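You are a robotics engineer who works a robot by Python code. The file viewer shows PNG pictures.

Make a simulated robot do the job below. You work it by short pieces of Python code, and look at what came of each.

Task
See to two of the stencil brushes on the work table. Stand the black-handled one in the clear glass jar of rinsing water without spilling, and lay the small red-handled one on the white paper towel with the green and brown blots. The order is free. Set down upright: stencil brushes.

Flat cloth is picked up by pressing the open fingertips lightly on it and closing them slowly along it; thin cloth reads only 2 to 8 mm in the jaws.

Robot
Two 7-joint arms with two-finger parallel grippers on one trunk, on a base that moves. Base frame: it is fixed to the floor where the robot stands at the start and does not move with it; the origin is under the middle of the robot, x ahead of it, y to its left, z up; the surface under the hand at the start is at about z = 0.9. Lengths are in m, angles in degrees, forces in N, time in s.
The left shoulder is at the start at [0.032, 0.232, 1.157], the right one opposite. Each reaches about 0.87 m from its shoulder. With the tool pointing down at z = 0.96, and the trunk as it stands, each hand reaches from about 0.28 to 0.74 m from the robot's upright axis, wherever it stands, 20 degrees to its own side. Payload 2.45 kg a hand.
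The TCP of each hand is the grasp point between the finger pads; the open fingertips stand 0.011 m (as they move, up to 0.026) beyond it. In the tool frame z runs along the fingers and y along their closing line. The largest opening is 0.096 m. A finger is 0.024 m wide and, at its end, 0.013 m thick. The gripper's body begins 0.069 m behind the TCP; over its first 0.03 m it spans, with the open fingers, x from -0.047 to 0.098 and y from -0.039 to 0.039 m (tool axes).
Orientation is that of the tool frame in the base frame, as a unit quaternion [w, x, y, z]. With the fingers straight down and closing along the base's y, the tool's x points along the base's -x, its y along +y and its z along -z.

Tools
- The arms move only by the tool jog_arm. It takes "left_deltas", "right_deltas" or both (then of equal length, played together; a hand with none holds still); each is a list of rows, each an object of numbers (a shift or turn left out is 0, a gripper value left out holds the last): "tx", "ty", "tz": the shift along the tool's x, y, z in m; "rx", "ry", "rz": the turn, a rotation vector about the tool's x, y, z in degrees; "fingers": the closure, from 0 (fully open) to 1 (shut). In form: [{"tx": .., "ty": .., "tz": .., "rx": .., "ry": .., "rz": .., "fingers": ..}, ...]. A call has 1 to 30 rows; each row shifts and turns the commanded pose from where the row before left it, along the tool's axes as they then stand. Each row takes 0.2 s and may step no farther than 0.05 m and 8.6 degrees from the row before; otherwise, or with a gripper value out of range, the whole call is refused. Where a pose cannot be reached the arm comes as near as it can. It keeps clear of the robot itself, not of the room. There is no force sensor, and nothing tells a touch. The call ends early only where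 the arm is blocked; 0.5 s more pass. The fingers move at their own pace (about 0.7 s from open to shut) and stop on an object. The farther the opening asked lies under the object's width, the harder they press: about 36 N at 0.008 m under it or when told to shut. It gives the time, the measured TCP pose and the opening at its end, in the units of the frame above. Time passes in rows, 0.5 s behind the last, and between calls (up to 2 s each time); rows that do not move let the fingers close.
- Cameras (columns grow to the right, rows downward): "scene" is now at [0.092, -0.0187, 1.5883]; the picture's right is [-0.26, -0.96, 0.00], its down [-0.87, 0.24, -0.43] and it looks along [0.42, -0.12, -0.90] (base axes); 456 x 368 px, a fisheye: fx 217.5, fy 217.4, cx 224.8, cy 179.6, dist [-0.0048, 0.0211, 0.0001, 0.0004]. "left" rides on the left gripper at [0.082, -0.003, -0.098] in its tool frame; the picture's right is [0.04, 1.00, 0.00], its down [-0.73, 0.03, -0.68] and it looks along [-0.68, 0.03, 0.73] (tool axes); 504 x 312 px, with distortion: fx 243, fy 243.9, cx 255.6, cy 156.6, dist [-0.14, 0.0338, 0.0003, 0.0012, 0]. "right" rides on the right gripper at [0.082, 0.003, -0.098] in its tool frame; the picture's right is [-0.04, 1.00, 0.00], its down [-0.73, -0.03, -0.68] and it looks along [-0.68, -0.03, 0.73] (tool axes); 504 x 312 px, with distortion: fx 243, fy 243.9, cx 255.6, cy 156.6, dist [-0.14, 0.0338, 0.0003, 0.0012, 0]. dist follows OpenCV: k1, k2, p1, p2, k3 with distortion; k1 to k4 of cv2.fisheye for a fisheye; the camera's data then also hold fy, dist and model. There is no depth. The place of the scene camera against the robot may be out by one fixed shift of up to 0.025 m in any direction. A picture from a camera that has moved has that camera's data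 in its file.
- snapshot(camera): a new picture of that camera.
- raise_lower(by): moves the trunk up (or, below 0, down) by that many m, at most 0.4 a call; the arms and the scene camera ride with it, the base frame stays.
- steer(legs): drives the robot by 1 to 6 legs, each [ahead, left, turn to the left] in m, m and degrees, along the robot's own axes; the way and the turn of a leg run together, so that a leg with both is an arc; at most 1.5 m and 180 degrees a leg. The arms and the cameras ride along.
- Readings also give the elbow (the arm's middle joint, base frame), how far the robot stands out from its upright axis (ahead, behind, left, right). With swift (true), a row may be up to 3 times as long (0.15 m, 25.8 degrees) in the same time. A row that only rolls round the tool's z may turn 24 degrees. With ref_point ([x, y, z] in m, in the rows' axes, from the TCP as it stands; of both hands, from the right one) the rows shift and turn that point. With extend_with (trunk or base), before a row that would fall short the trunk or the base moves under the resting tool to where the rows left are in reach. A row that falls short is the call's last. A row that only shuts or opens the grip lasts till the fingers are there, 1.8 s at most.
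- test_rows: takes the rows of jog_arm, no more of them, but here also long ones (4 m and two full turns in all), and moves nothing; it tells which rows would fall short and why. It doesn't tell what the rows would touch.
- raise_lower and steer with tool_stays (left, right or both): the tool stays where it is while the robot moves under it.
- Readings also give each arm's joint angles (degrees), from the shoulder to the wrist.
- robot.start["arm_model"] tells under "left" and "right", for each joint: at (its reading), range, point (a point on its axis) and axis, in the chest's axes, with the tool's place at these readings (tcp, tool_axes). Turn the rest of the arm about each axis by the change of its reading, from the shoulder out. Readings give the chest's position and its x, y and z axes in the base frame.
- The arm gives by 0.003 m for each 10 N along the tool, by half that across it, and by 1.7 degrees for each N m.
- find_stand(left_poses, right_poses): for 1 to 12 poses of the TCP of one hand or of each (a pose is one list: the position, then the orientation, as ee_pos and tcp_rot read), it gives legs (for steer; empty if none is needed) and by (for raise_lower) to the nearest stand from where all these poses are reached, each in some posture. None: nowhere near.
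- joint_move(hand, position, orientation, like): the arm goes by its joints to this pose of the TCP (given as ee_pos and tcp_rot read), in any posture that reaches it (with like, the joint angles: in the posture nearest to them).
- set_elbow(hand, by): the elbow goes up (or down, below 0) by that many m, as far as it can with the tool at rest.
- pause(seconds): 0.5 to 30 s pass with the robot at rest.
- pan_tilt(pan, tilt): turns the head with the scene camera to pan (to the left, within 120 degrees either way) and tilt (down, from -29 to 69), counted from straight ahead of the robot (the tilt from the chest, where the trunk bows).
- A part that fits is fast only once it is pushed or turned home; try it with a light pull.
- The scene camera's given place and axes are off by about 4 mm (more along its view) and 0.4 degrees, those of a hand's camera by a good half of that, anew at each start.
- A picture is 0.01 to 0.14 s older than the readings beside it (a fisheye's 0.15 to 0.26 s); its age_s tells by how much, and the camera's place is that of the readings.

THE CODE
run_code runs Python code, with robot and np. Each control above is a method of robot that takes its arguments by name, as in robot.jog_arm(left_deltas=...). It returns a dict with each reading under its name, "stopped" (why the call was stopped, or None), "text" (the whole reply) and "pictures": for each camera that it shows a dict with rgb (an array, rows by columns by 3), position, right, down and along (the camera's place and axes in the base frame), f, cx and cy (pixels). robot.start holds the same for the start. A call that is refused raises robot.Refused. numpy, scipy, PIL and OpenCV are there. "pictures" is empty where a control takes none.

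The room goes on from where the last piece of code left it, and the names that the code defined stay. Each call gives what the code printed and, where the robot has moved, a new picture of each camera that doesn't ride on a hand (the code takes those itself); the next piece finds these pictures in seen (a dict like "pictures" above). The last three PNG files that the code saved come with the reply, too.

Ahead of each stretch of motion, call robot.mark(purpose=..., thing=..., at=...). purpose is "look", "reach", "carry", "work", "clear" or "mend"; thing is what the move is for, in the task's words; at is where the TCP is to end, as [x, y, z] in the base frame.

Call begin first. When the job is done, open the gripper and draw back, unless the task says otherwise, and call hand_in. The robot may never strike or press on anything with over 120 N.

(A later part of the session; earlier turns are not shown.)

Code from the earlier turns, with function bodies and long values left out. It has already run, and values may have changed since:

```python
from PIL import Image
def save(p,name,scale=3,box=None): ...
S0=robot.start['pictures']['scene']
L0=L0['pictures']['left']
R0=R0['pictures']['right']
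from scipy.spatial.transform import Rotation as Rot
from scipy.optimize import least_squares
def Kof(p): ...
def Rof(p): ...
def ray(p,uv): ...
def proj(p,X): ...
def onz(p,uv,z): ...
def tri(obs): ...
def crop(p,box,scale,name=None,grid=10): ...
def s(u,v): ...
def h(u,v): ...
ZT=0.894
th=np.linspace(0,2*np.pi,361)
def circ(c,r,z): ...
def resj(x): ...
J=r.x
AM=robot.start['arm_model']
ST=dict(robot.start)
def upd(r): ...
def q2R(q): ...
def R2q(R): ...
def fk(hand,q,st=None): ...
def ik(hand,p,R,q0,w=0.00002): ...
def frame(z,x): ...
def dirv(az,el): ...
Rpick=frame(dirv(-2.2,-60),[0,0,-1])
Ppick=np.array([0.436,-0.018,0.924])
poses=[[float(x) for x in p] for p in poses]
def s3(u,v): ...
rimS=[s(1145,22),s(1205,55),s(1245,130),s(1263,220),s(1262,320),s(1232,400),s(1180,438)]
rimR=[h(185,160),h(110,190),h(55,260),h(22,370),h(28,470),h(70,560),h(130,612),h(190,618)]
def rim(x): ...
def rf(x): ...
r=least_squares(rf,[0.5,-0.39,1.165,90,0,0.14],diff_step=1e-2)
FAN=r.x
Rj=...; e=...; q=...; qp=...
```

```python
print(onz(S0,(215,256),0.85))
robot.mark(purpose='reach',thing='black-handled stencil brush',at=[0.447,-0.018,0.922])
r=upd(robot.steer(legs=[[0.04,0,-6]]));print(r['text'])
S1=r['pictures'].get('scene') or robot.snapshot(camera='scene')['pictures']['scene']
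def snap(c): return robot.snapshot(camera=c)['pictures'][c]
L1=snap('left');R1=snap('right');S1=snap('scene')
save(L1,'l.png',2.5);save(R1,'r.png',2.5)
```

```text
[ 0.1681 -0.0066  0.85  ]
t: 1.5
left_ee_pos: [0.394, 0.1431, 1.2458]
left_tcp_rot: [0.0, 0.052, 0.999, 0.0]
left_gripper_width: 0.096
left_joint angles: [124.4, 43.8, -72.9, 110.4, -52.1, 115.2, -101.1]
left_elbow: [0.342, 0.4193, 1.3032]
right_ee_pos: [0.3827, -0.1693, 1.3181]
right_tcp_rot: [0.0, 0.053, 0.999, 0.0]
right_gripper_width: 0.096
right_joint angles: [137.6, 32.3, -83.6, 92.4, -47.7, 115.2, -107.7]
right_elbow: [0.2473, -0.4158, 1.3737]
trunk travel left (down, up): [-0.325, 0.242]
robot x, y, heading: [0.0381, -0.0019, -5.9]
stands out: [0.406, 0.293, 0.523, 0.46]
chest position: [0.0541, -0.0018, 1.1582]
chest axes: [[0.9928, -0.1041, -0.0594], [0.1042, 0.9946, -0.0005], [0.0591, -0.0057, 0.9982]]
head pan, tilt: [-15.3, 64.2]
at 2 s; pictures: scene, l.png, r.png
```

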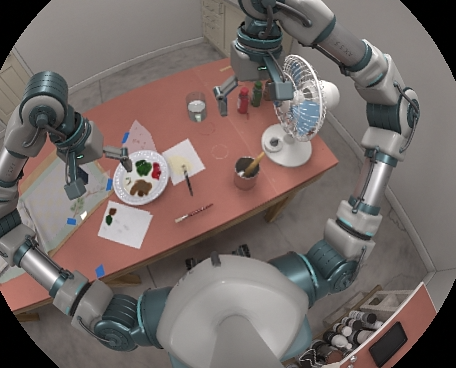

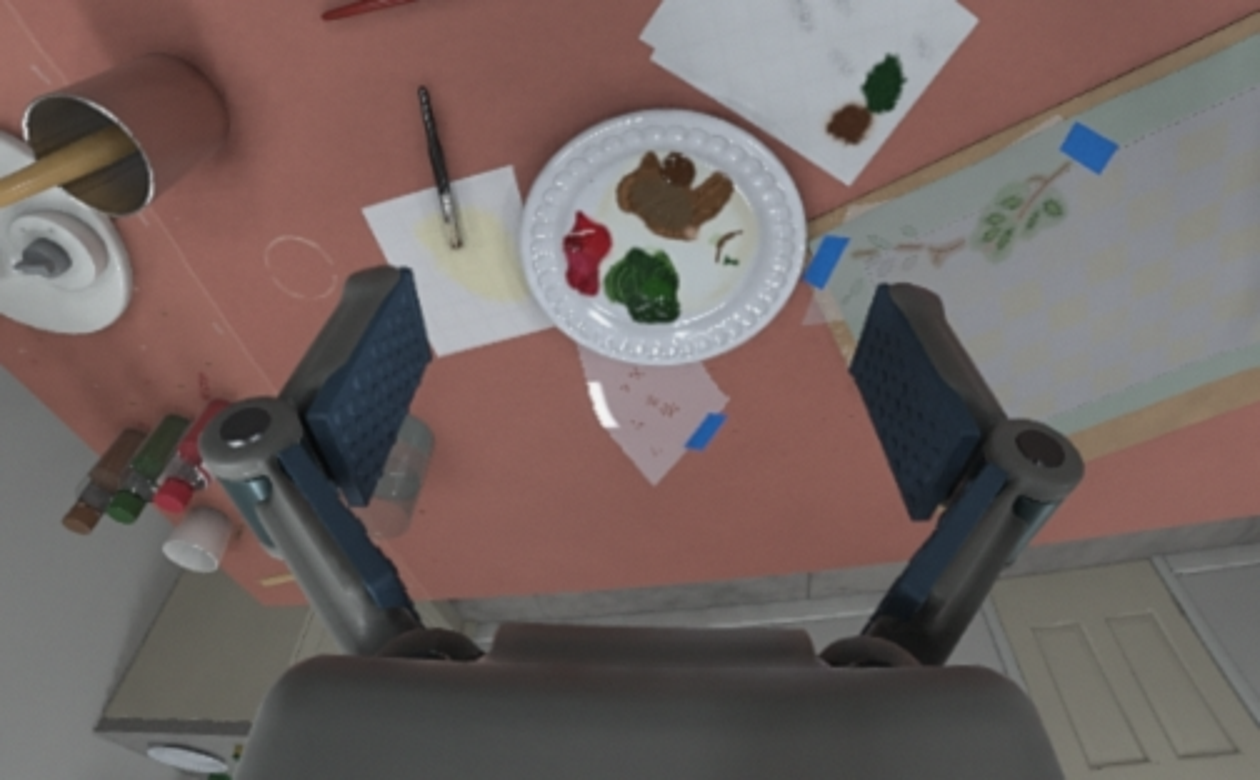

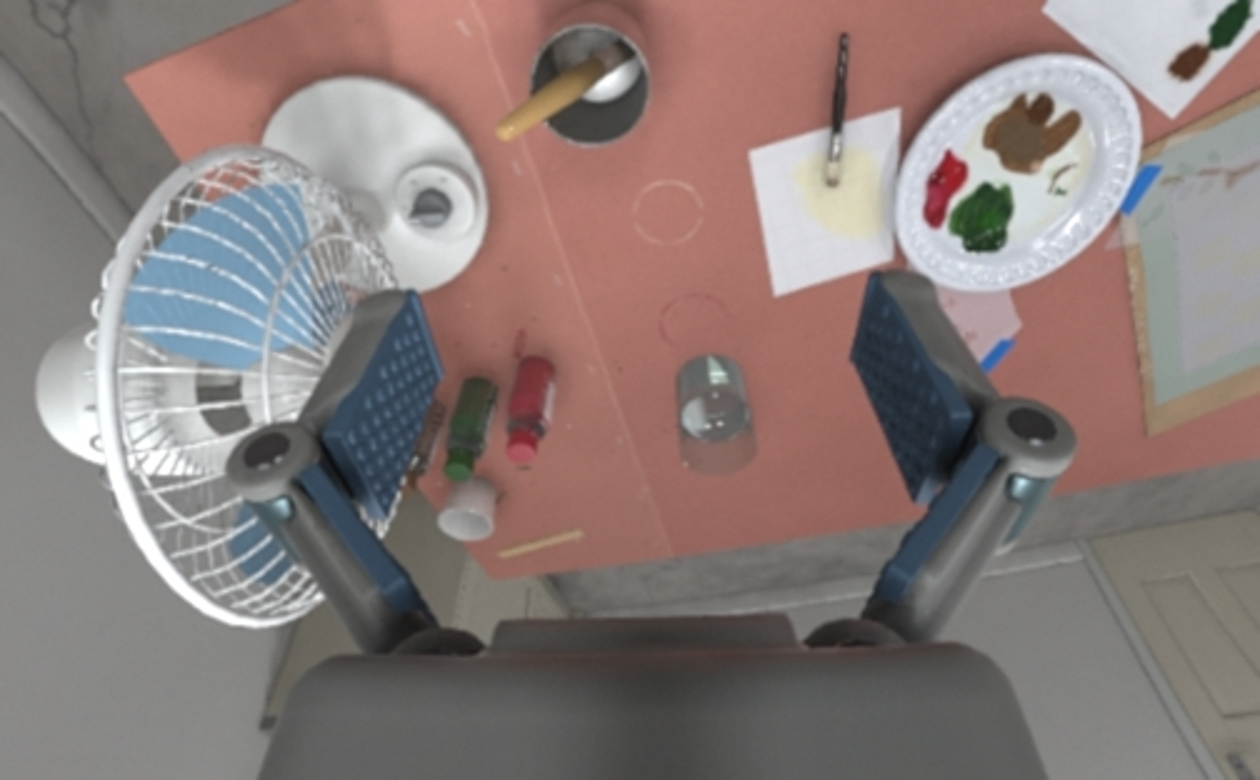

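```python
from scipy.spatial.transform import Slerp
from scipy.interpolate import CubicSpline
print(tri([(L1,h(422,87)),(R1,h(844,34))]),tri([(L1,h(457,248)),(R1,h(832,186))]))
for k,a,b in[('tw2A',h(513,166),h(900,108)),('tw2B',h(362,210),h(749,151)),('tw2C',h(438,357),h(775,296)),('towelB',h(849,185),h(1173,118))]:
    print(k,tri([(L1,a),(R1,b)]))
def cur(hand='left'): return np.array(ST[hand+'_ee_pos'],float),q2R(ST[hand+'_tcp_rot'])
def rows_from(poses,start,fing=None):
    p,R=start;rows=[]
    for i,(p2,R2) in enumerate(poses):
        t=R.T@(p2-p);rv=np.degrees(Rot.from_matrix(R.T@R2).as_rotvec())
        row=dict(zip(('tx','ty','tz','rx','ry','rz'),[float(x) for x in np.r_[t,rv]]))
        if fing is not None and fing[i] is not None: row['fingers']=float(fing[i])
        rows.append(row);p,R=p2,R2
    return rows
def ease(n,k=0.25):
    t=(np.arange(n)+.5)/n;v=np.minimum(1,np.minimum(t,1-t)/k+0.15);return np.cumsum(v)/v.sum()
def bez(P,u):
    P=[np.array(x,float) for x in P]
    while len(P)>1:P=[(1-u)*a+u*b for a,b in zip(P,P[1:])]
    return P[0]
def slerp(R0_,R1_,u): return R0_@Rot.from_rotvec(u*Rot.from_matrix(R0_.T@R1_).as_rotvec()).as_matrix()
def stats(rows): return max(np.linalg.norm([r['tx'],r['ty'],r['tz']]) for r in rows),max(np.linalg.norm([r['rx'],r['ry'],r['rz']]) for r in rows)
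def sim(poses,hand='left',every=1):
    q=np.array(ST[hand+'_joint angles'],float)
    for i,(p,R) in enumerate(poses):
        q,e=ik(hand,p,R,q);pts=fk(hand,q)[2]
        if i%every==0 or i==len(poses)-1: print(i,p.round(3),q.round(0),round(e,4),'elb',pts[3].round(2),'wr',pts[5].round(2))
Rpick=frame(dirv(-2.2,-60),[0,0,-1])
tipc=np.array([0.449,-0.018,ZT+0.007])  # centre of the finger ends
Ppick=tipc-0.026*Rpick[:,2]
pre=Ppick+np.array([-0.012,0,0.05])
p0,R0_=cur()
U=ease(14)
poses=[(bez([p0,[0.40,0.12,1.10],pre+[-0.01,0.0,0.07],pre],u),slerp(R0_,Rpick,u)) for u in U]
rows=rows_from(poses,(p0,R0_),[0.6*min(1,1.3*u) for u in U]);print(stats(rows),Ppick,pre)
sim(poses,every=2)
print(robot.test_rows(left_deltas=rows)['text'])
```

```text
(array([ 0.4196, -0.0147,  0.8978]), [array([-0. , -0.2]), array([0. , 0.2])]) (array([ 0.5479, -0.0202,  0.9004]), [array([-0.1, -0.5]), array([0.1, 0.5])])
tw2A (array([0.486 , 0.0383, 0.8919]), [array([-0.1, -0.4]), array([0. , 0.4])])
tw2B (array([ 0.5088, -0.0931,  0.8945]), [array([-0.1, -0.5]), array([0.1, 0.5])])
tw2C (array([ 0.6642, -0.0717,  0.8958]), [array([-0.1, -0.6]), array([0.1, 0.6])])
towelB (array([0.5175, 0.3002, 0.889 ]), [array([-0.1, -0.9]), array([0. , 0.8])])
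(np.float64(0.03374494986556506), np.float64(2.635178542051036)) [ 0.436  -0.0175  0.9235] [ 0.424  -0.0175  0.9735]
0 [0.394 0.141 1.235] [ 123.   44.  -74.  112.  -54.  114. -101.] 0.0 elb [0.34 0.42 1.3 ] wr [0.39 0.14 1.44]
2 [0.397 0.126 1.185] [119.  45. -76. 120. -61. 107. -98.] 0.0 elb [0.35 0.42 1.28] wr [0.38 0.13 1.39]
4 [0.402 0.093 1.128] [115.  42. -79. 127. -71. 100. -91.] 0.0 elb [0.37 0.41 1.27] wr [0.37 0.1  1.33]
6 [0.408 0.054 1.081] [111.  36. -84. 130. -83.  95. -83.] 0.0 elb [0.39 0.37 1.25] wr [0.35 0.06 1.28]
8 [0.413 0.018 1.041] [108.  28. -89. 131. -94.  93. -76.] 0.0 elb [0.41 0.33 1.24] wr [0.34 0.02 1.24]
10 [ 0.419 -0.009  1.005] [ 105.   23.  -94.  130. -105.   92.  -69.] 0.0 elb [0.42 0.3  1.23] wr [ 0.33 -0.01  1.19]
12 [ 0.423 -0.017  0.979] [ 103.   20.  -99.  131. -113.   92.  -65.] 0.0 elb [0.43 0.28 1.21] wr [ 0.32 -0.01  1.16]
13 [ 0.424 -0.018  0.974] [ 103.   20.  -99.  131. -114.   92.  -64.] 0.0 elb [0.43 0.28 1.21] wr [ 0.32 -0.01  1.15]
every row is in reach
at 2 s; pictures: scene
```

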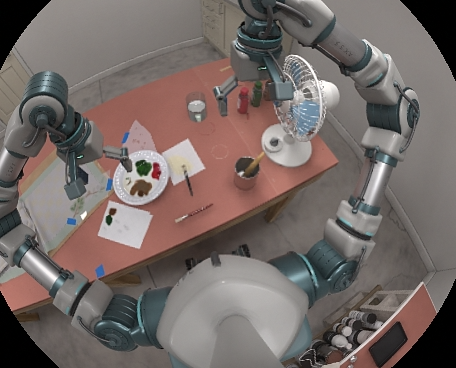

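```python
robot.mark(purpose='reach',thing='black-handled stencil brush',at=[float(x) for x in Ppick])
r=upd(robot.jog_arm(left_deltas=rows));print(r['text'])
CMD=poses[-1]
L2=snap('left');R2=snap('right');S2=snap('scene');ST2=dict(ST)
save(L2,'l.png',2.5);save(R2,'r.png',2.5)
```

```text
t: 5.4
left_ee_pos: [0.4241, -0.0172, 0.9741]
left_tcp_rot: [0.256, 0.02, 0.966, -0.006]
left_gripper_width: 0.0388
left_joint angles: [112.2, 18.0, -105.9, 131.9, -110.1, 84.6, -60.1]
left_elbow: [0.4225, 0.2739, 1.2551]
right_ee_pos: [0.3828, -0.1724, 1.3179]
right_tcp_rot: [0.0, 0.053, 0.999, 0.001]
right_gripper_width: 0.096
right_joint angles: [137.8, 32.2, -83.5, 92.2, -47.6, 115.4, -107.8]
right_elbow: [0.2433, -0.4185, 1.3726]
left joints allow a turn about the tool's z of: [120.0, -250.0]
trunk travel left (down, up): [-0.325, 0.242]
robot x, y, heading: [0.038, -0.0019, -5.9]
stands out: [0.428, 0.293, 0.383, 0.461]
chest position: [0.0551, -0.0048, 1.1546]
chest axes: [[0.9927, -0.1039, -0.0614], [0.1042, 0.9946, 0.0008], [0.0609, -0.0072, 0.9981]]
head pan, tilt: [-15.3, 64.2]
at 5 s; pictures: scene, l.png, r.png
```

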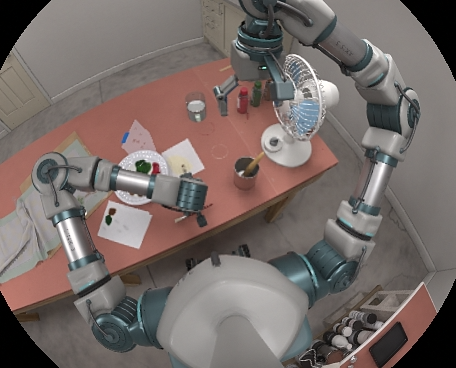

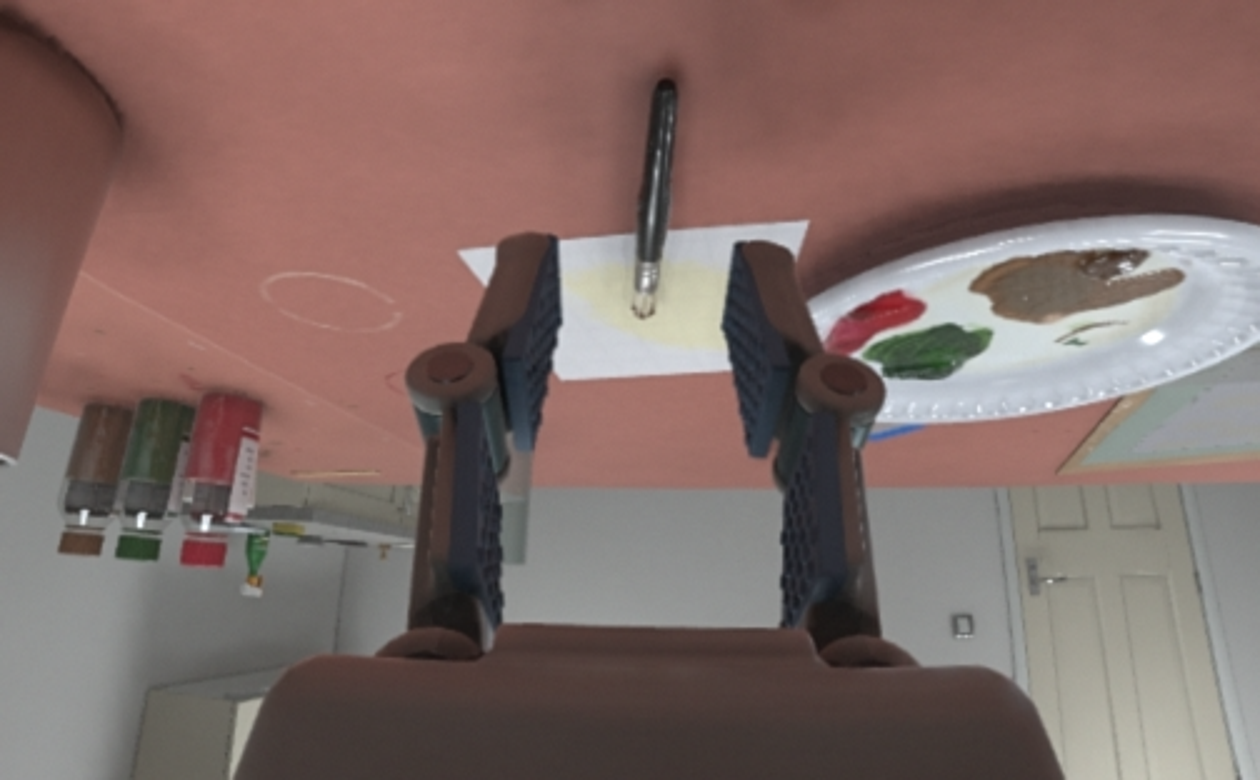

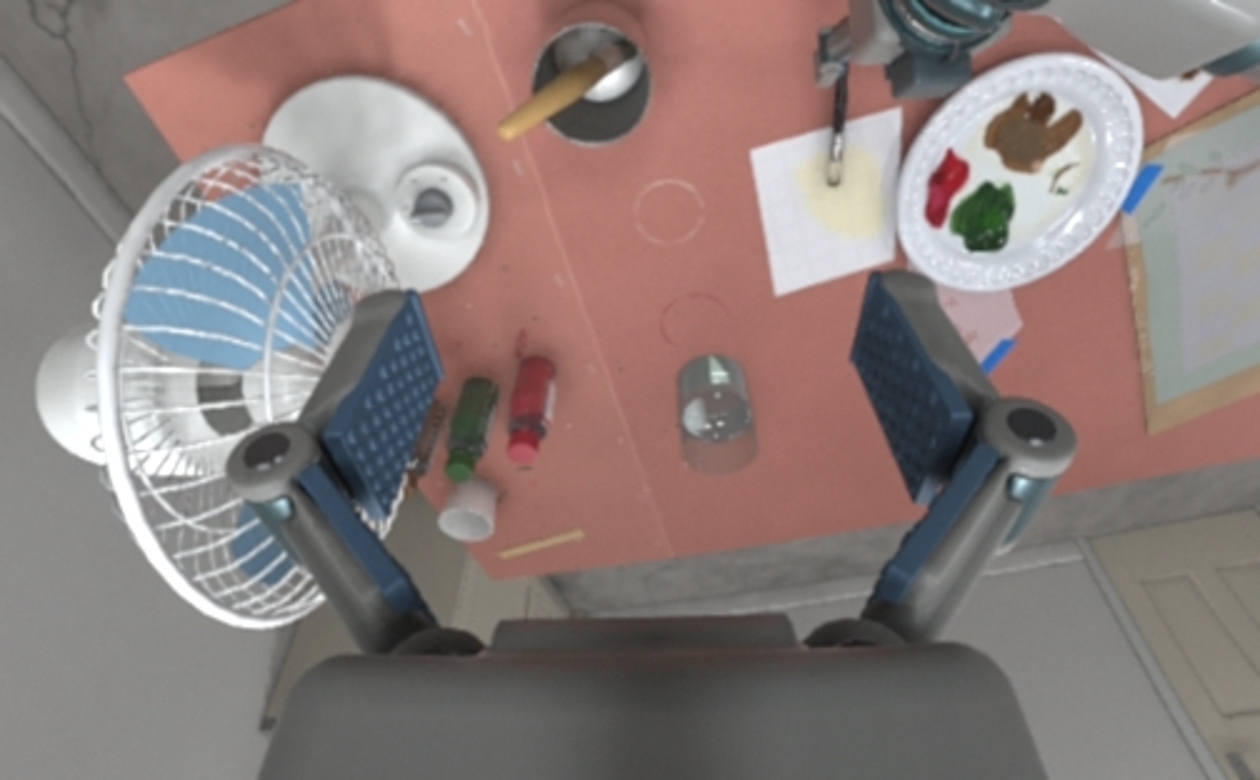

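```python
crop(L2,(175,20,335,160),7,'a.png')
crop(L1,(135,25,235,150),8,'b.png')
im1=crop(L1,(140,95,190,155),10);im2=crop(L1,(330,100,380,160),10)
im=Image.new('RGB',(1000,600));im.paste(im1,(0,0));im.paste(im2,(500,0));im.save('c.png')
```

```text
at 5 s; pictures: a.png, b.png, c.png
```

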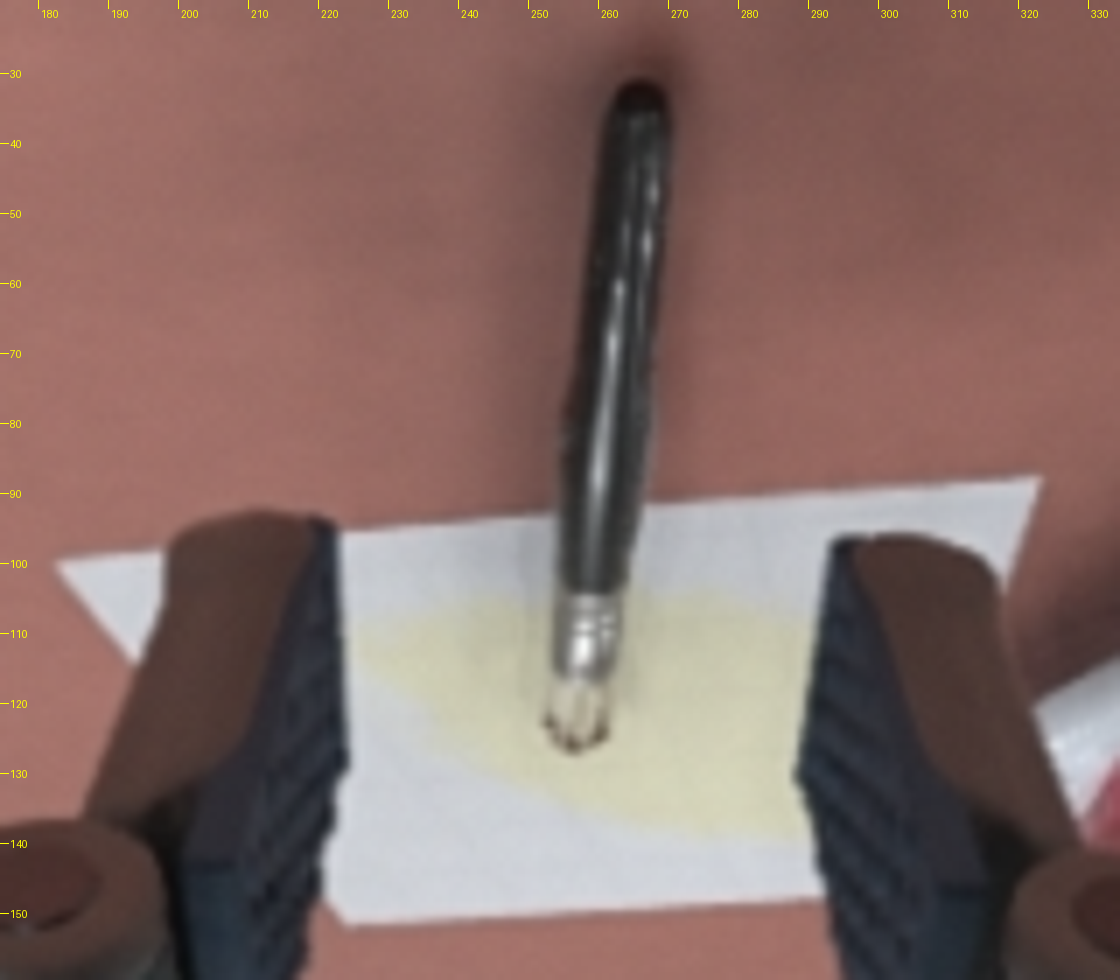

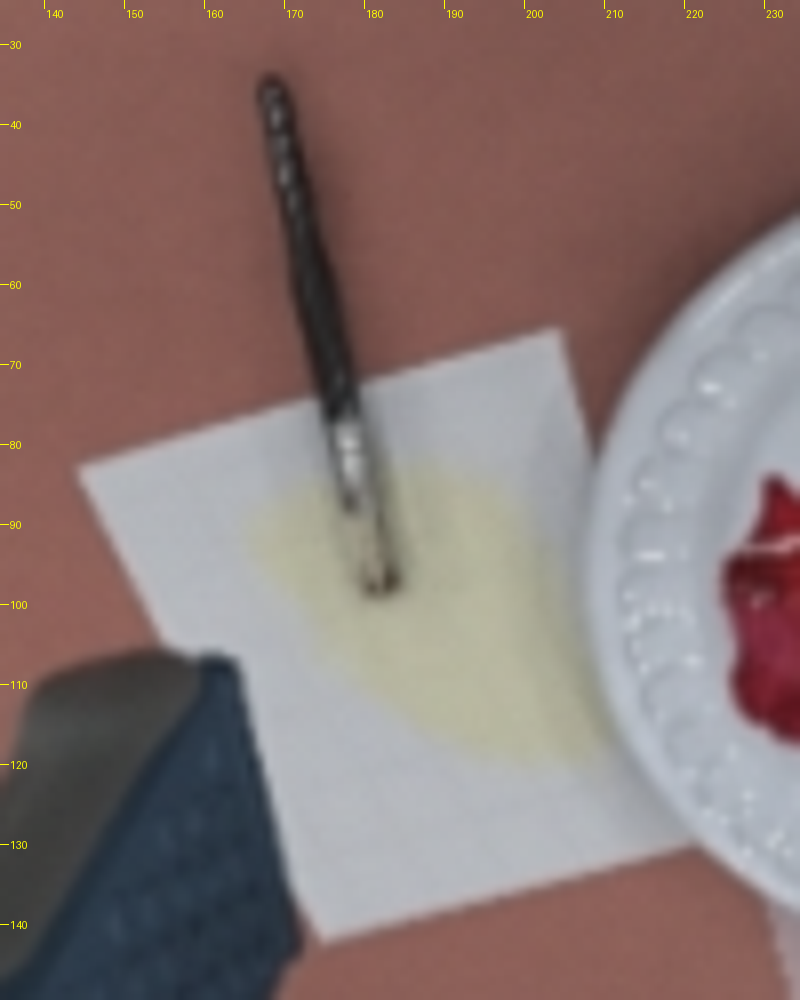

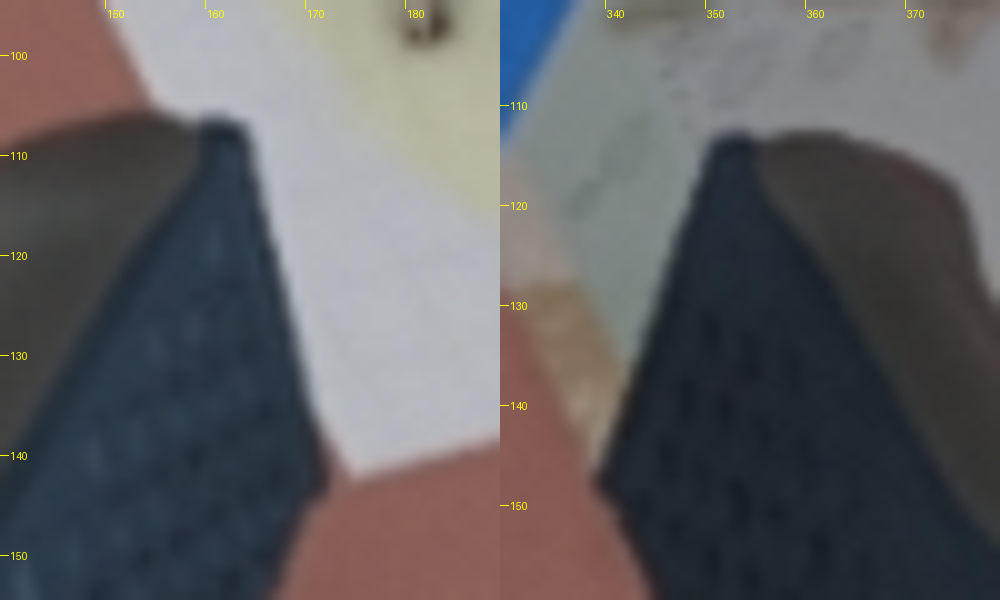

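```python
for k,o in {'A':[(L2,(323.6,87.4)),(L1,(204.6,65.3)),(L0,(182.6,87))],
 'B':[(L2,(182,99.6)),(L1,(143.8,82.8)),(L0,(124.5,97.3))],
 'C':[(L2,(223.7,151.8)),(L1,(174.7,142.6))],
 'tail':[(L2,(266,34.5)),(L1,(168.3,35.3)),(L0,(150,58))],
 'ferr':[(L2,(259.2,100.5)),(L1,(177.5,76.7)),(L0,(156.6,95))],
 'tip':[(L2,(256.6,122.7)),(L1,(182,97.8))]}.items():
    print(k,tri(o))
def fingerpts(p,st,a,b,w):
    R=q2R(st['left_tcp_rot']);P_=np.array(st['left_ee_pos'])
    o=R.T@(p['position']-P_);da=R.T@ray(p,a);db=R.T@ray(p,b)
    A=np.stack([-da,db],1);t=np.linalg.lstsq(A,np.array([0,w,0]),rcond=None)[0]
    return o+da*t[0],o+db*t[1]
print('half',fingerpts(L2,ST2,(222.6,93.6),(293.3,96.4),0.0388),fingerpts(L2,ST2,(224.4,129),(287.7,130.8),0.0388))
print('open',fingerpts(L0,robot.start,(164.2,106.5),(350.5,112.7),0.096),fingerpts(L0,robot.start,(172.6,143),(338.6,148),0.096))
# handle widths
for v,u0,u1 in[(38,261,270),(50,259,269.6),(60,257.7,269.2),(70,256.6,268.4),(80,254.8,268),(100,254,264.6)]:
    a=onz(L2,(u0,v),0.898);b=onz(L2,(u1,v),0.898);print(v,(a+b)/2,np.linalg.norm(a-b).round(4))
```

```text
A (array([0.483 , 0.0383, 0.8984]), [array([ 0.4, -0.2]), array([-0.8,  0. ]), array([0.6, 0.2])])
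B (array([ 0.5063, -0.0921,  0.8993]), [array([-0.2,  0.2]), array([-0.4,  0.1]), array([ 0.5, -0.1])])
C (array([ 0.6657, -0.0716,  0.8978]), [array([ 0.2, -0.1]), array([-0.1,  0. ])])
tail (array([ 0.4203, -0.0142,  0.9034]), [array([-0.1,  0.4]), array([-0.6,  0.1]), array([ 0.6, -0.2])])
ferr (array([ 0.4984, -0.0175,  0.9042]), [array([ 0.1, -0. ]), array([-0.7, -0. ]), array([0.6, 0.1])])
tip (array([ 0.5452, -0.0195,  0.904 ]), [array([ 0.4, -0.2]), array([-0.2,  0.1])])
half (array([ 0.017 , -0.0206,  0.0215]), array([0.0169, 0.0182, 0.0215])) (array([-0.0072, -0.0205,  0.0218]), array([-0.007 ,  0.0183,  0.022 ]))
open (array([ 0.0168, -0.0491,  0.0087]), array([0.0167, 0.0469, 0.0087])) (array([-0.0073, -0.0492,  0.0086]), array([-0.0074,  0.0468,  0.0085]))
38 [ 0.4285 -0.0142  0.898 ] 0.0059
50 [ 0.4399 -0.0147  0.898 ] 0.0074
60 [ 0.4506 -0.015   0.898 ] 0.0085
70 [ 0.4624 -0.0155  0.898 ] 0.0092
80 [ 0.4757 -0.0161  0.898 ] 0.011
100 [ 0.508  -0.0175  0.898 ] 0.0101
at 5 s; pictures: none, as the robot has not moved
```

```python
im1=crop(R1,(140,100,190,160),10);im2=crop(R1,(330,100,380,160),10)
im=Image.new('RGB',(1000,600));im.paste(im1,(0,0));im.paste(im2,(500,0));im.save('c.png')
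OFF={'left':np.array([-0.0048,0.0011,0.0024])}
def fix(p,R,hand='left'):
    p=dict(p);p['position']=np.array(p['position'])+R@OFF[hand];return p
Rl0=q2R(robot.start['left_tcp_rot']);Rl1=q2R([0.0,0.052,0.999,0.0]);Rl2=q2R(ST2['left_tcp_rot'])
L0f,L1f,L2f=fix(L0,Rl0),fix(L1,Rl1),fix(L2,Rl2)
for k,o in {'A':[(L2f,(323.6,87.4)),(L1f,(204.6,65.3)),(L0f,(182.6,87))],
 'B':[(L2f,(182,99.6)),(L1f,(143.8,82.8)),(L0f,(124.5,97.3))],
 'C':[(L2f,(223.7,151.8)),(L1f,(174.7,142.6))],
 'tail':[(L2f,(266,34.5)),(L1f,(168.3,35.3)),(L0f,(150,58))],
 'ferr':[(L2f,(259.2,100.5)),(L1f,(177.5,76.7)),(L0f,(156.6,95))],
 'tip':[(L2f,(256.6,122.7)),(L1f,(182,97.8))]}.items():
    print(k,tri(o))
crop(R2,(255,125,320,200),12,'a.png')
crop(L2,(185,150,235,235),11,'b.png')
```

```text
A (array([0.4869, 0.0395, 0.8989]), [array([ 1.3, -1. ]), array([-0.8,  0.1]), array([0.3, 0.4])])
B (array([ 0.5095, -0.0897,  0.9005]), [array([ 0.6, -0.2]), array([-0.5, -0. ]), array([0.2, 0.1])])
C (array([ 0.668 , -0.0699,  0.8989]), [array([ 0.5, -0.2]), array([-0.3,  0.1])])
tail (array([ 0.4246, -0.0126,  0.9038]), [array([ 1.1, -0.8]), array([-0.6,  0.2]), array([0.2, 0.1])])
ferr (array([ 0.502 , -0.0158,  0.9049]), [array([ 1. , -0.7]), array([-0.7, -0. ]), array([0.2, 0.3])])
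tip (array([ 0.5485, -0.0182,  0.905 ]), [array([ 0.8, -0.4]), array([-0.4,  0.2])])
at 5 s; pictures: c.png, a.png, b.png
```

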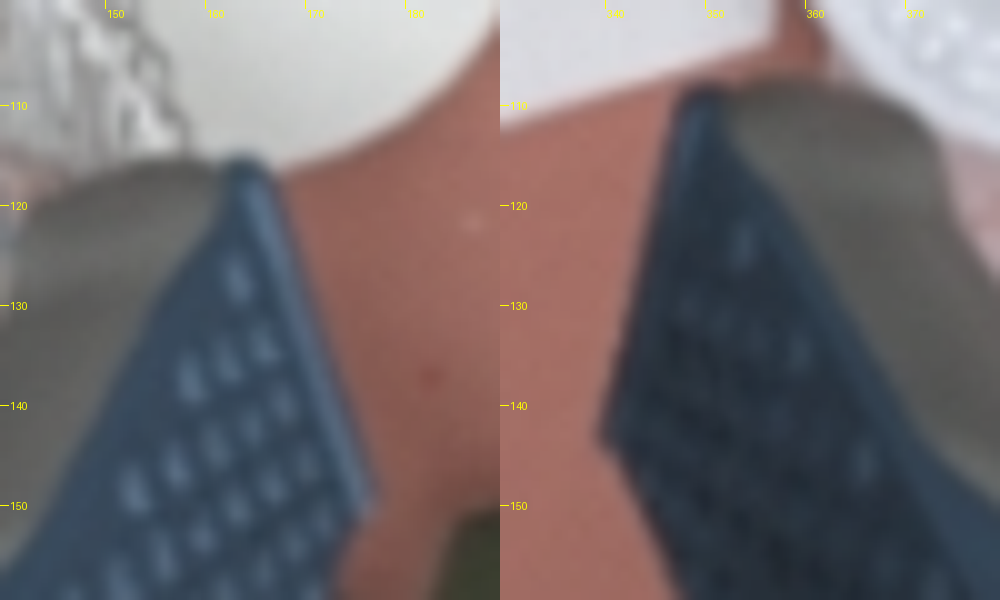

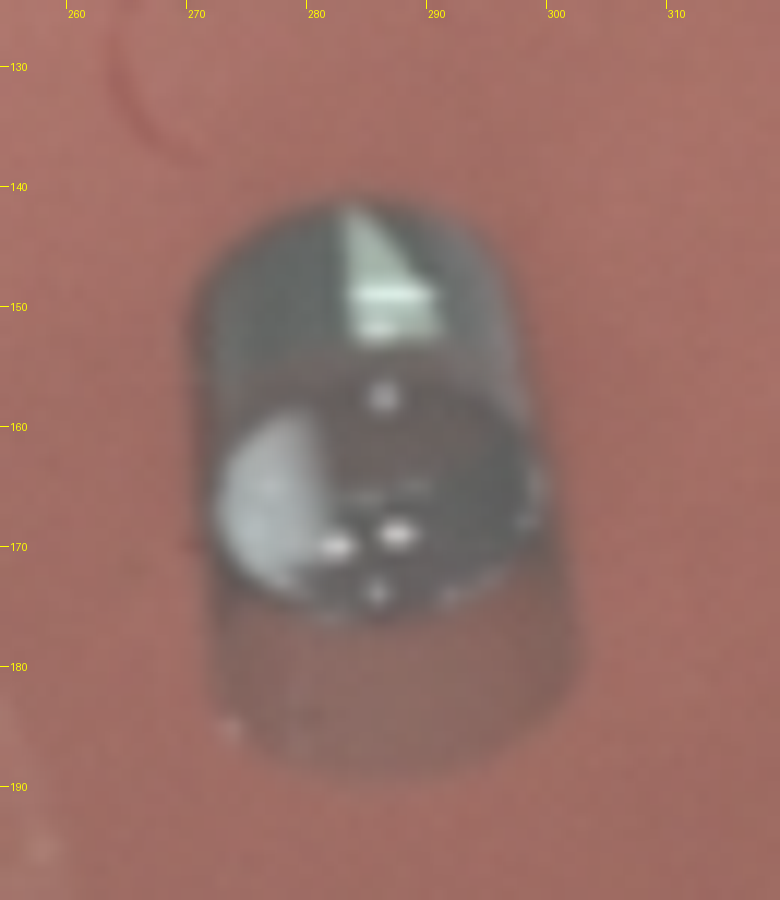

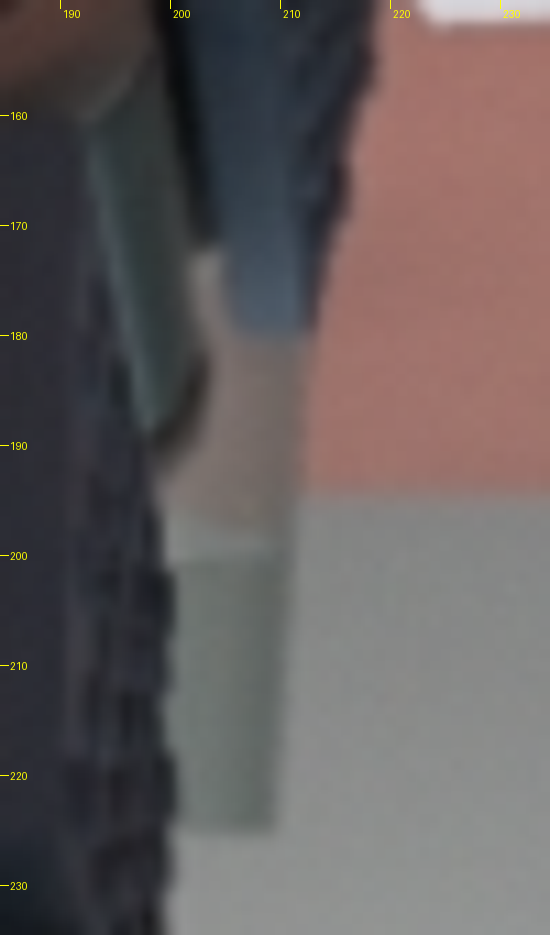

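```python
ZT=0.899
Ppick=np.array([0.4385,-0.0140,0.9278])
U=ease(5,0.35)
poses=[(bez([CMD[0],Ppick+[-0.002,0,0.02],Ppick],u),Rpick) for u in U]
rows=rows_from(poses,CMD,[0.6+0.15*u for u in U]);print(stats(rows))
robot.mark(purpose='reach',thing='black-handled stencil brush',at=[float(x) for x in Ppick])
r=upd(robot.jog_arm(left_deltas=rows));print(r['text'])
CMD=poses[-1]
L3=snap('left');ST3=dict(ST)
save(L3,'l.png',2.5);crop(L3,(195,60,315,180),8,'a.png')
```

```text
(np.float64(0.013651855684973334), np.float64(2.0766903654521326e-15))
t: 7.1
left_ee_pos: [0.4386, -0.0147, 0.9297]
left_tcp_rot: [0.258, 0.018, 0.966, -0.003]
left_gripper_width: 0.0236
left_joint angles: [107.9, 17.5, -111.7, 129.7, -117.7, 81.9, -59.4]
left_elbow: [0.4277, 0.2692, 1.2302]
right_ee_pos: [0.383, -0.1724, 1.3179]
right_tcp_rot: [0.0, 0.053, 0.999, 0.001]
right_gripper_width: 0.096
right_joint angles: [137.7, 32.3, -83.5, 92.4, -47.7, 115.2, -107.7]
right_elbow: [0.2433, -0.4185, 1.3726]
left joints allow a turn about the tool's z of: [140.0, -250.0]
trunk travel left (down, up): [-0.325, 0.242]
robot x, y, heading: [0.038, -0.0019, -5.9]
stands out: [0.431, 0.293, 0.383, 0.462]
chest position: [0.0554, -0.0049, 1.1572]
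chest axes: [[0.9927, -0.1039, -0.0608], [0.1042, 0.9946, 0.0007], [0.0604, -0.007, 0.9981]]
head pan, tilt: [-15.3, 64.2]
at 7 s; pictures: scene, l.png, a.png
```

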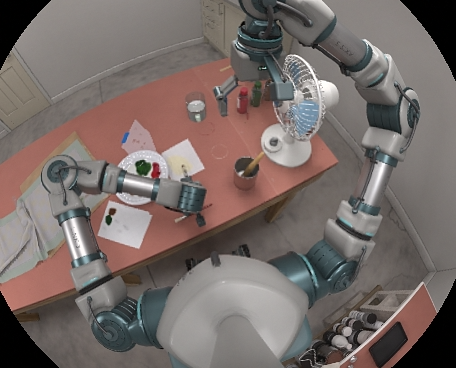

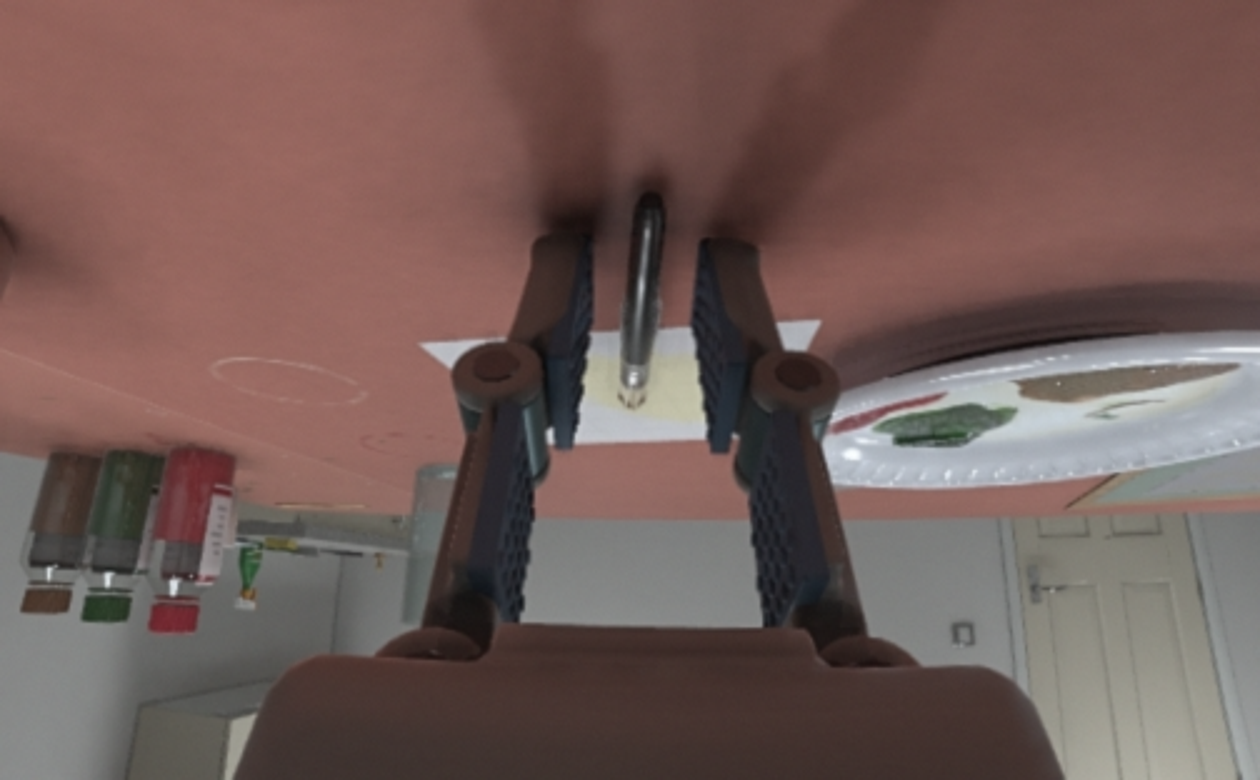

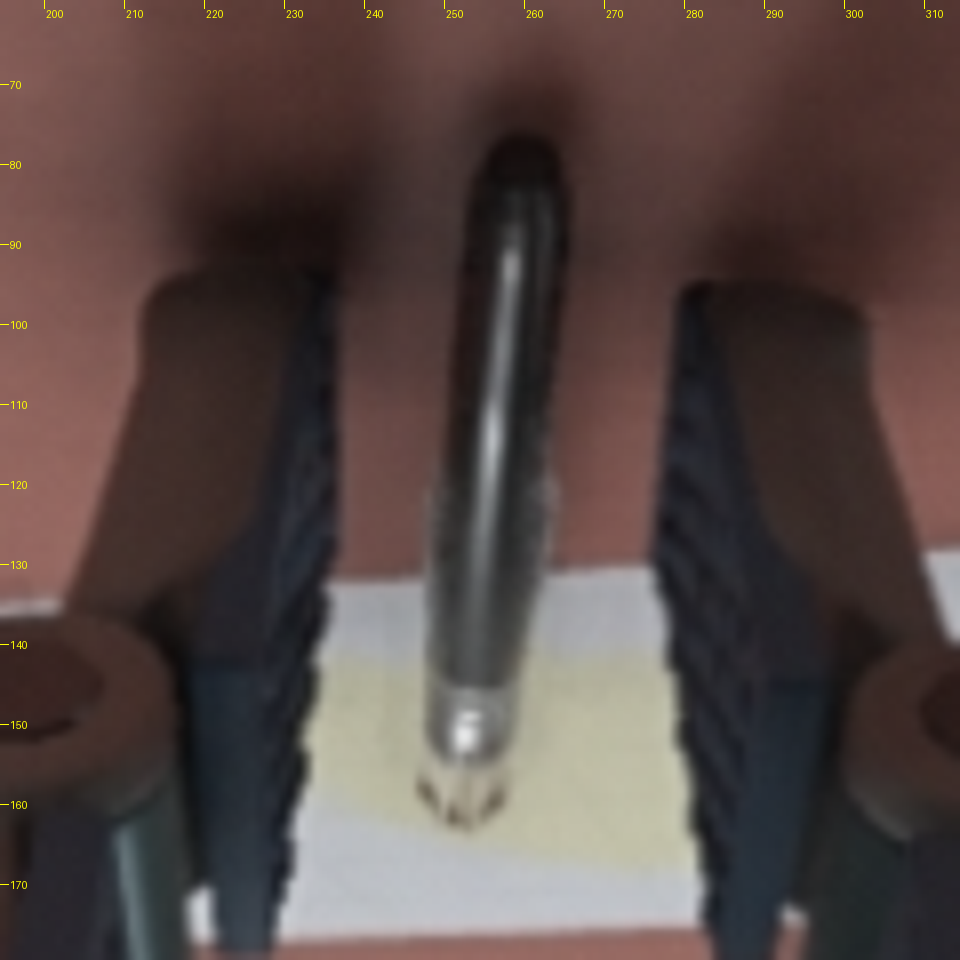

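```python
Rl3=q2R(ST3['left_tcp_rot']);L3f=fix(L3,Rl3)
for nm,(a2,a3,a1) in {'raw':(L2,L3,L1),'fix':(L2f,L3f,L1f)}.items():
    print(nm)
    print(' tail',tri([(a2,(266,34.5)),(a3,(259.8,80.5))]),tri([(a1,(168.3,35.3)),(a3,(259.8,80.5))]))
    print(' A',tri([(a2,(323.6,87.4)),(a3,h(821,320))]),tri([(a1,(204.6,65.3)),(a3,h(821,320))]))
    print(' B',tri([(a2,(182,99.6)),(a3,h(418,343))]),tri([(a1,(143.8,82.8)),(a3,h(418,343))]))
    f=fingerpts(a3,ST3,(236.6,93.3),(279.3,95),0.0236);print(f,[np.array(ST3['left_ee_pos'])+Rl3@k for k in f])
```

```text
raw
 tail (array([ 0.4192, -0.0146,  0.9041]), [array([-0.7, -0.1]), array([0.9, 0.1])]) (array([ 0.4207, -0.0143,  0.9025]), [array([-0.4,  0.2]), array([ 1.6, -0.8])])
 A (array([0.4827, 0.037 , 0.8991]), [array([-0.9,  0.1]), array([ 1.1, -0.1])]) (array([0.4844, 0.0382, 0.8976]), [array([-0.7,  0.5]), array([ 1.9, -1. ])])
 B (array([ 0.5052, -0.0918,  0.8997]), [array([-0.2, -0.1]), array([0.2, 0.1])]) (array([ 0.5064, -0.092 ,  0.899 ]), [array([-0.3,  0. ]), array([ 0.6, -0.2])])
(array([ 0.0163, -0.0131,  0.0236]), array([0.0162, 0.0105, 0.0236])) [array([ 0.4358, -0.0276,  0.9011]), array([ 0.4367, -0.0041,  0.9012])]
fix
 tail (array([ 0.4245, -0.0137,  0.9045]), [array([-0.7, -0.1]), array([0.9, 0.1])]) (array([ 0.425 , -0.013 ,  0.9034]), [array([-0.7,  0.4]), array([ 2.4, -1.3])])
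 A (array([0.488 , 0.0378, 0.8994]), [array([-0.9,  0.1]), array([ 1.1, -0.1])]) (array([0.4884, 0.0391, 0.8982]), [array([-0.9,  0.7]), array([ 2.5, -1.4])])
 B (array([ 0.5106, -0.0909,  0.9   ]), [array([-0.2, -0.1]), array([0.2, 0.1])]) (array([ 0.5098, -0.0899,  0.9   ]), [array([-0.4,  0. ]), array([ 1. , -0.3])])
(array([ 0.0115, -0.012 ,  0.026 ]), array([0.0114, 0.0116, 0.026 ])) [array([ 0.4412, -0.0267,  0.9014]), array([ 0.4421, -0.0032,  0.9015])]
at 7 s; pictures: none, as the robot has not moved
```

```python
poses=[(CMD[0]+[0,0.0008,-0.0015],Rpick)]*3
rows=rows_from(poses,CMD,[0.84,0.92,1.0])
r=upd(robot.jog_arm(left_deltas=rows));print(r['text'])
CMD=poses[-1]
L4=snap('left');ST4=dict(ST)
crop(L4,(195,60,315,180),8,'a.png')
```

```text
t: 12.7
left_ee_pos: [0.4383, -0.0143, 0.9291]
left_tcp_rot: [0.258, 0.018, 0.966, -0.003]
left_gripper_width: 0.0095
left_joint angles: [107.7, 17.6, -111.9, 129.8, -117.8, 81.9, -59.3]
left_elbow: [0.4308, 0.2696, 1.2279]
right_ee_pos: [0.3829, -0.1724, 1.3179]
right_tcp_rot: [0.0, 0.053, 0.999, 0.001]
right_gripper_width: 0.096
right_joint angles: [137.7, 32.3, -83.5, 92.4, -47.7, 115.3, -107.7]
right_elbow: [0.2433, -0.4185, 1.3726]
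left joints allow a turn about the tool's z of: [140.0, -250.0]
trunk travel left (down, up): [-0.325, 0.242]
robot x, y, heading: [0.038, -0.0019, -5.9]
stands out: [0.431, 0.293, 0.383, 0.462]
chest position: [0.0554, -0.0049, 1.1571]
chest axes: [[0.9927, -0.1039, -0.0608], [0.1042, 0.9946, 0.0007], [0.0604, -0.0071, 0.9982]]
head pan, tilt: [-15.3, 64.2]
at 13 s; pictures: scene, a.png
```

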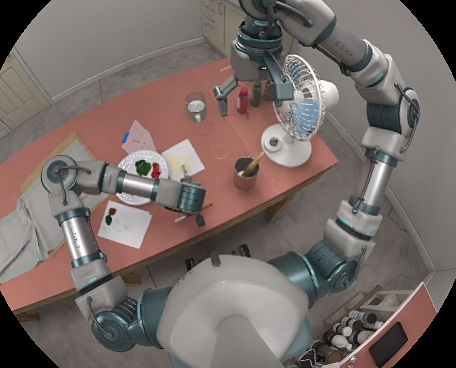

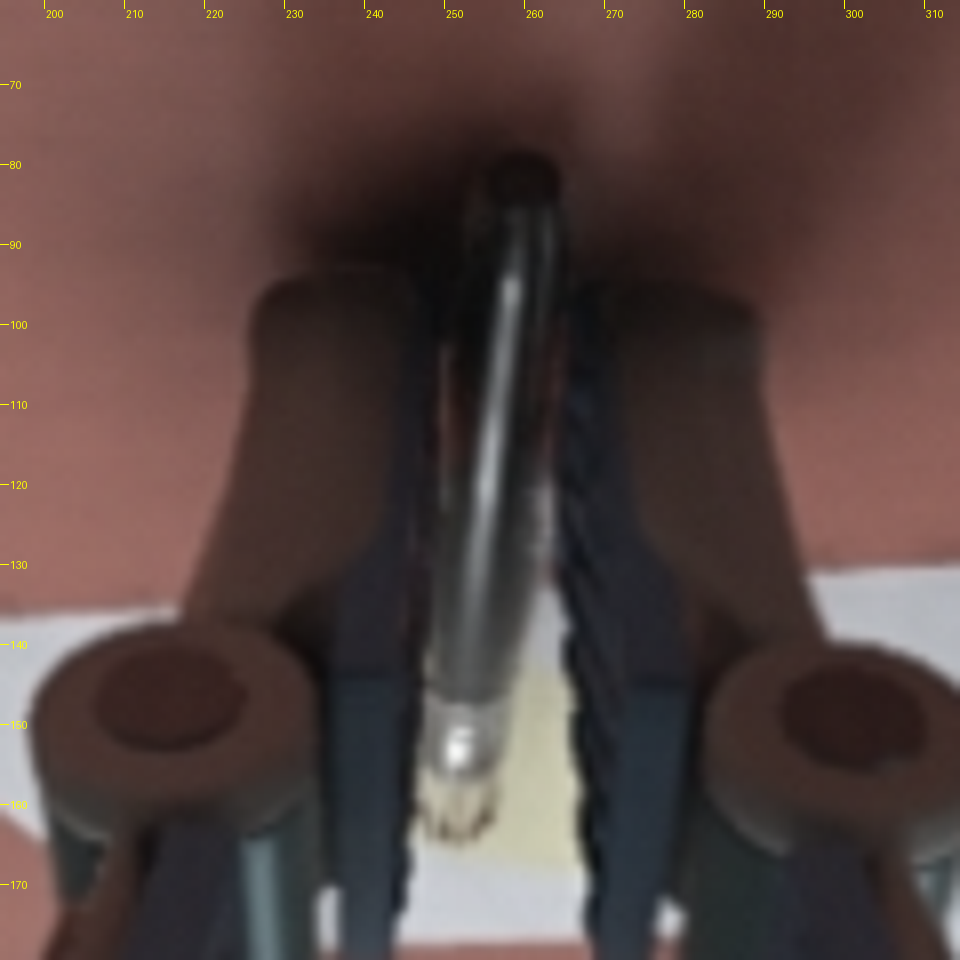

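```python
r=robot.snapshot(camera='left');print(r['text'],r['taken']);L4b=r['pictures']['left']
crop(L4b,(195,60,315,180),8,'a.png')
def fingerpts_h(p,st,hand,a,b,w):
    R=q2R(st[hand+'_tcp_rot']);P_=np.array(st[hand+'_ee_pos'])
    o=R.T@(p['position']-P_);da=R.T@ray(p,a);db=R.T@ray(p,b)
    A=np.stack([-da,db],1);t=np.linalg.lstsq(A,np.array([0,w,0]),rcond=None)[0]
    return o+da*t[0],o+db*t[1]
a=fingerpts_h(R0,robot.start,'right',(166,115),(347.3,108.2),0.096);b=fingerpts_h(R0,robot.start,'right',(177.3,149.3),(339.2,143),0.096);print(a,b)
OFF['right']=np.array([0,0,0.011])-np.mean(a+b,0);print(OFF)
R0f=fix(R0,q2R(robot.start['right_tcp_rot']),'right');R2f=fix(R2,q2R(ST2['right_tcp_rot']),'right')
print('check',tri([(R0f,(334.5,62.7)),(L2f,(323.6,87.4))]),tri([(R0f,(275,74.5)),(L2f,(182,99.6))]),tri([(R0f,h(708,326)),(L2f,(223.7,151.8))]))
crop(L3,(150,175,200,260),11,'b.png')
crop(S2,(175,82,220,132),18,'c.png')
```

```text
taken 
(array([ 0.0132, -0.0482,  0.0095]), array([0.0134, 0.0478, 0.0096])) (array([-0.0109, -0.0481,  0.0093]), array([-0.0104,  0.0479,  0.0098]))
{'left': array([-0.0048,  0.0011,  0.0024]), 'right': array([-0.0013,  0.0001,  0.0014])}
check (array([0.4831, 0.0356, 0.9022]), [array([ 0.7, -0. ]), array([-1.9, -0.3])]) (array([ 0.5109, -0.0933,  0.8986]), [array([0.9, 0.6]), array([-2.3, -1.2])]) (array([ 0.6637, -0.0718,  0.9   ]), [array([0.7, 0.2]), array([-1.2, -0.4])])
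at 13 s; pictures: a.png, b.png, c.png
```

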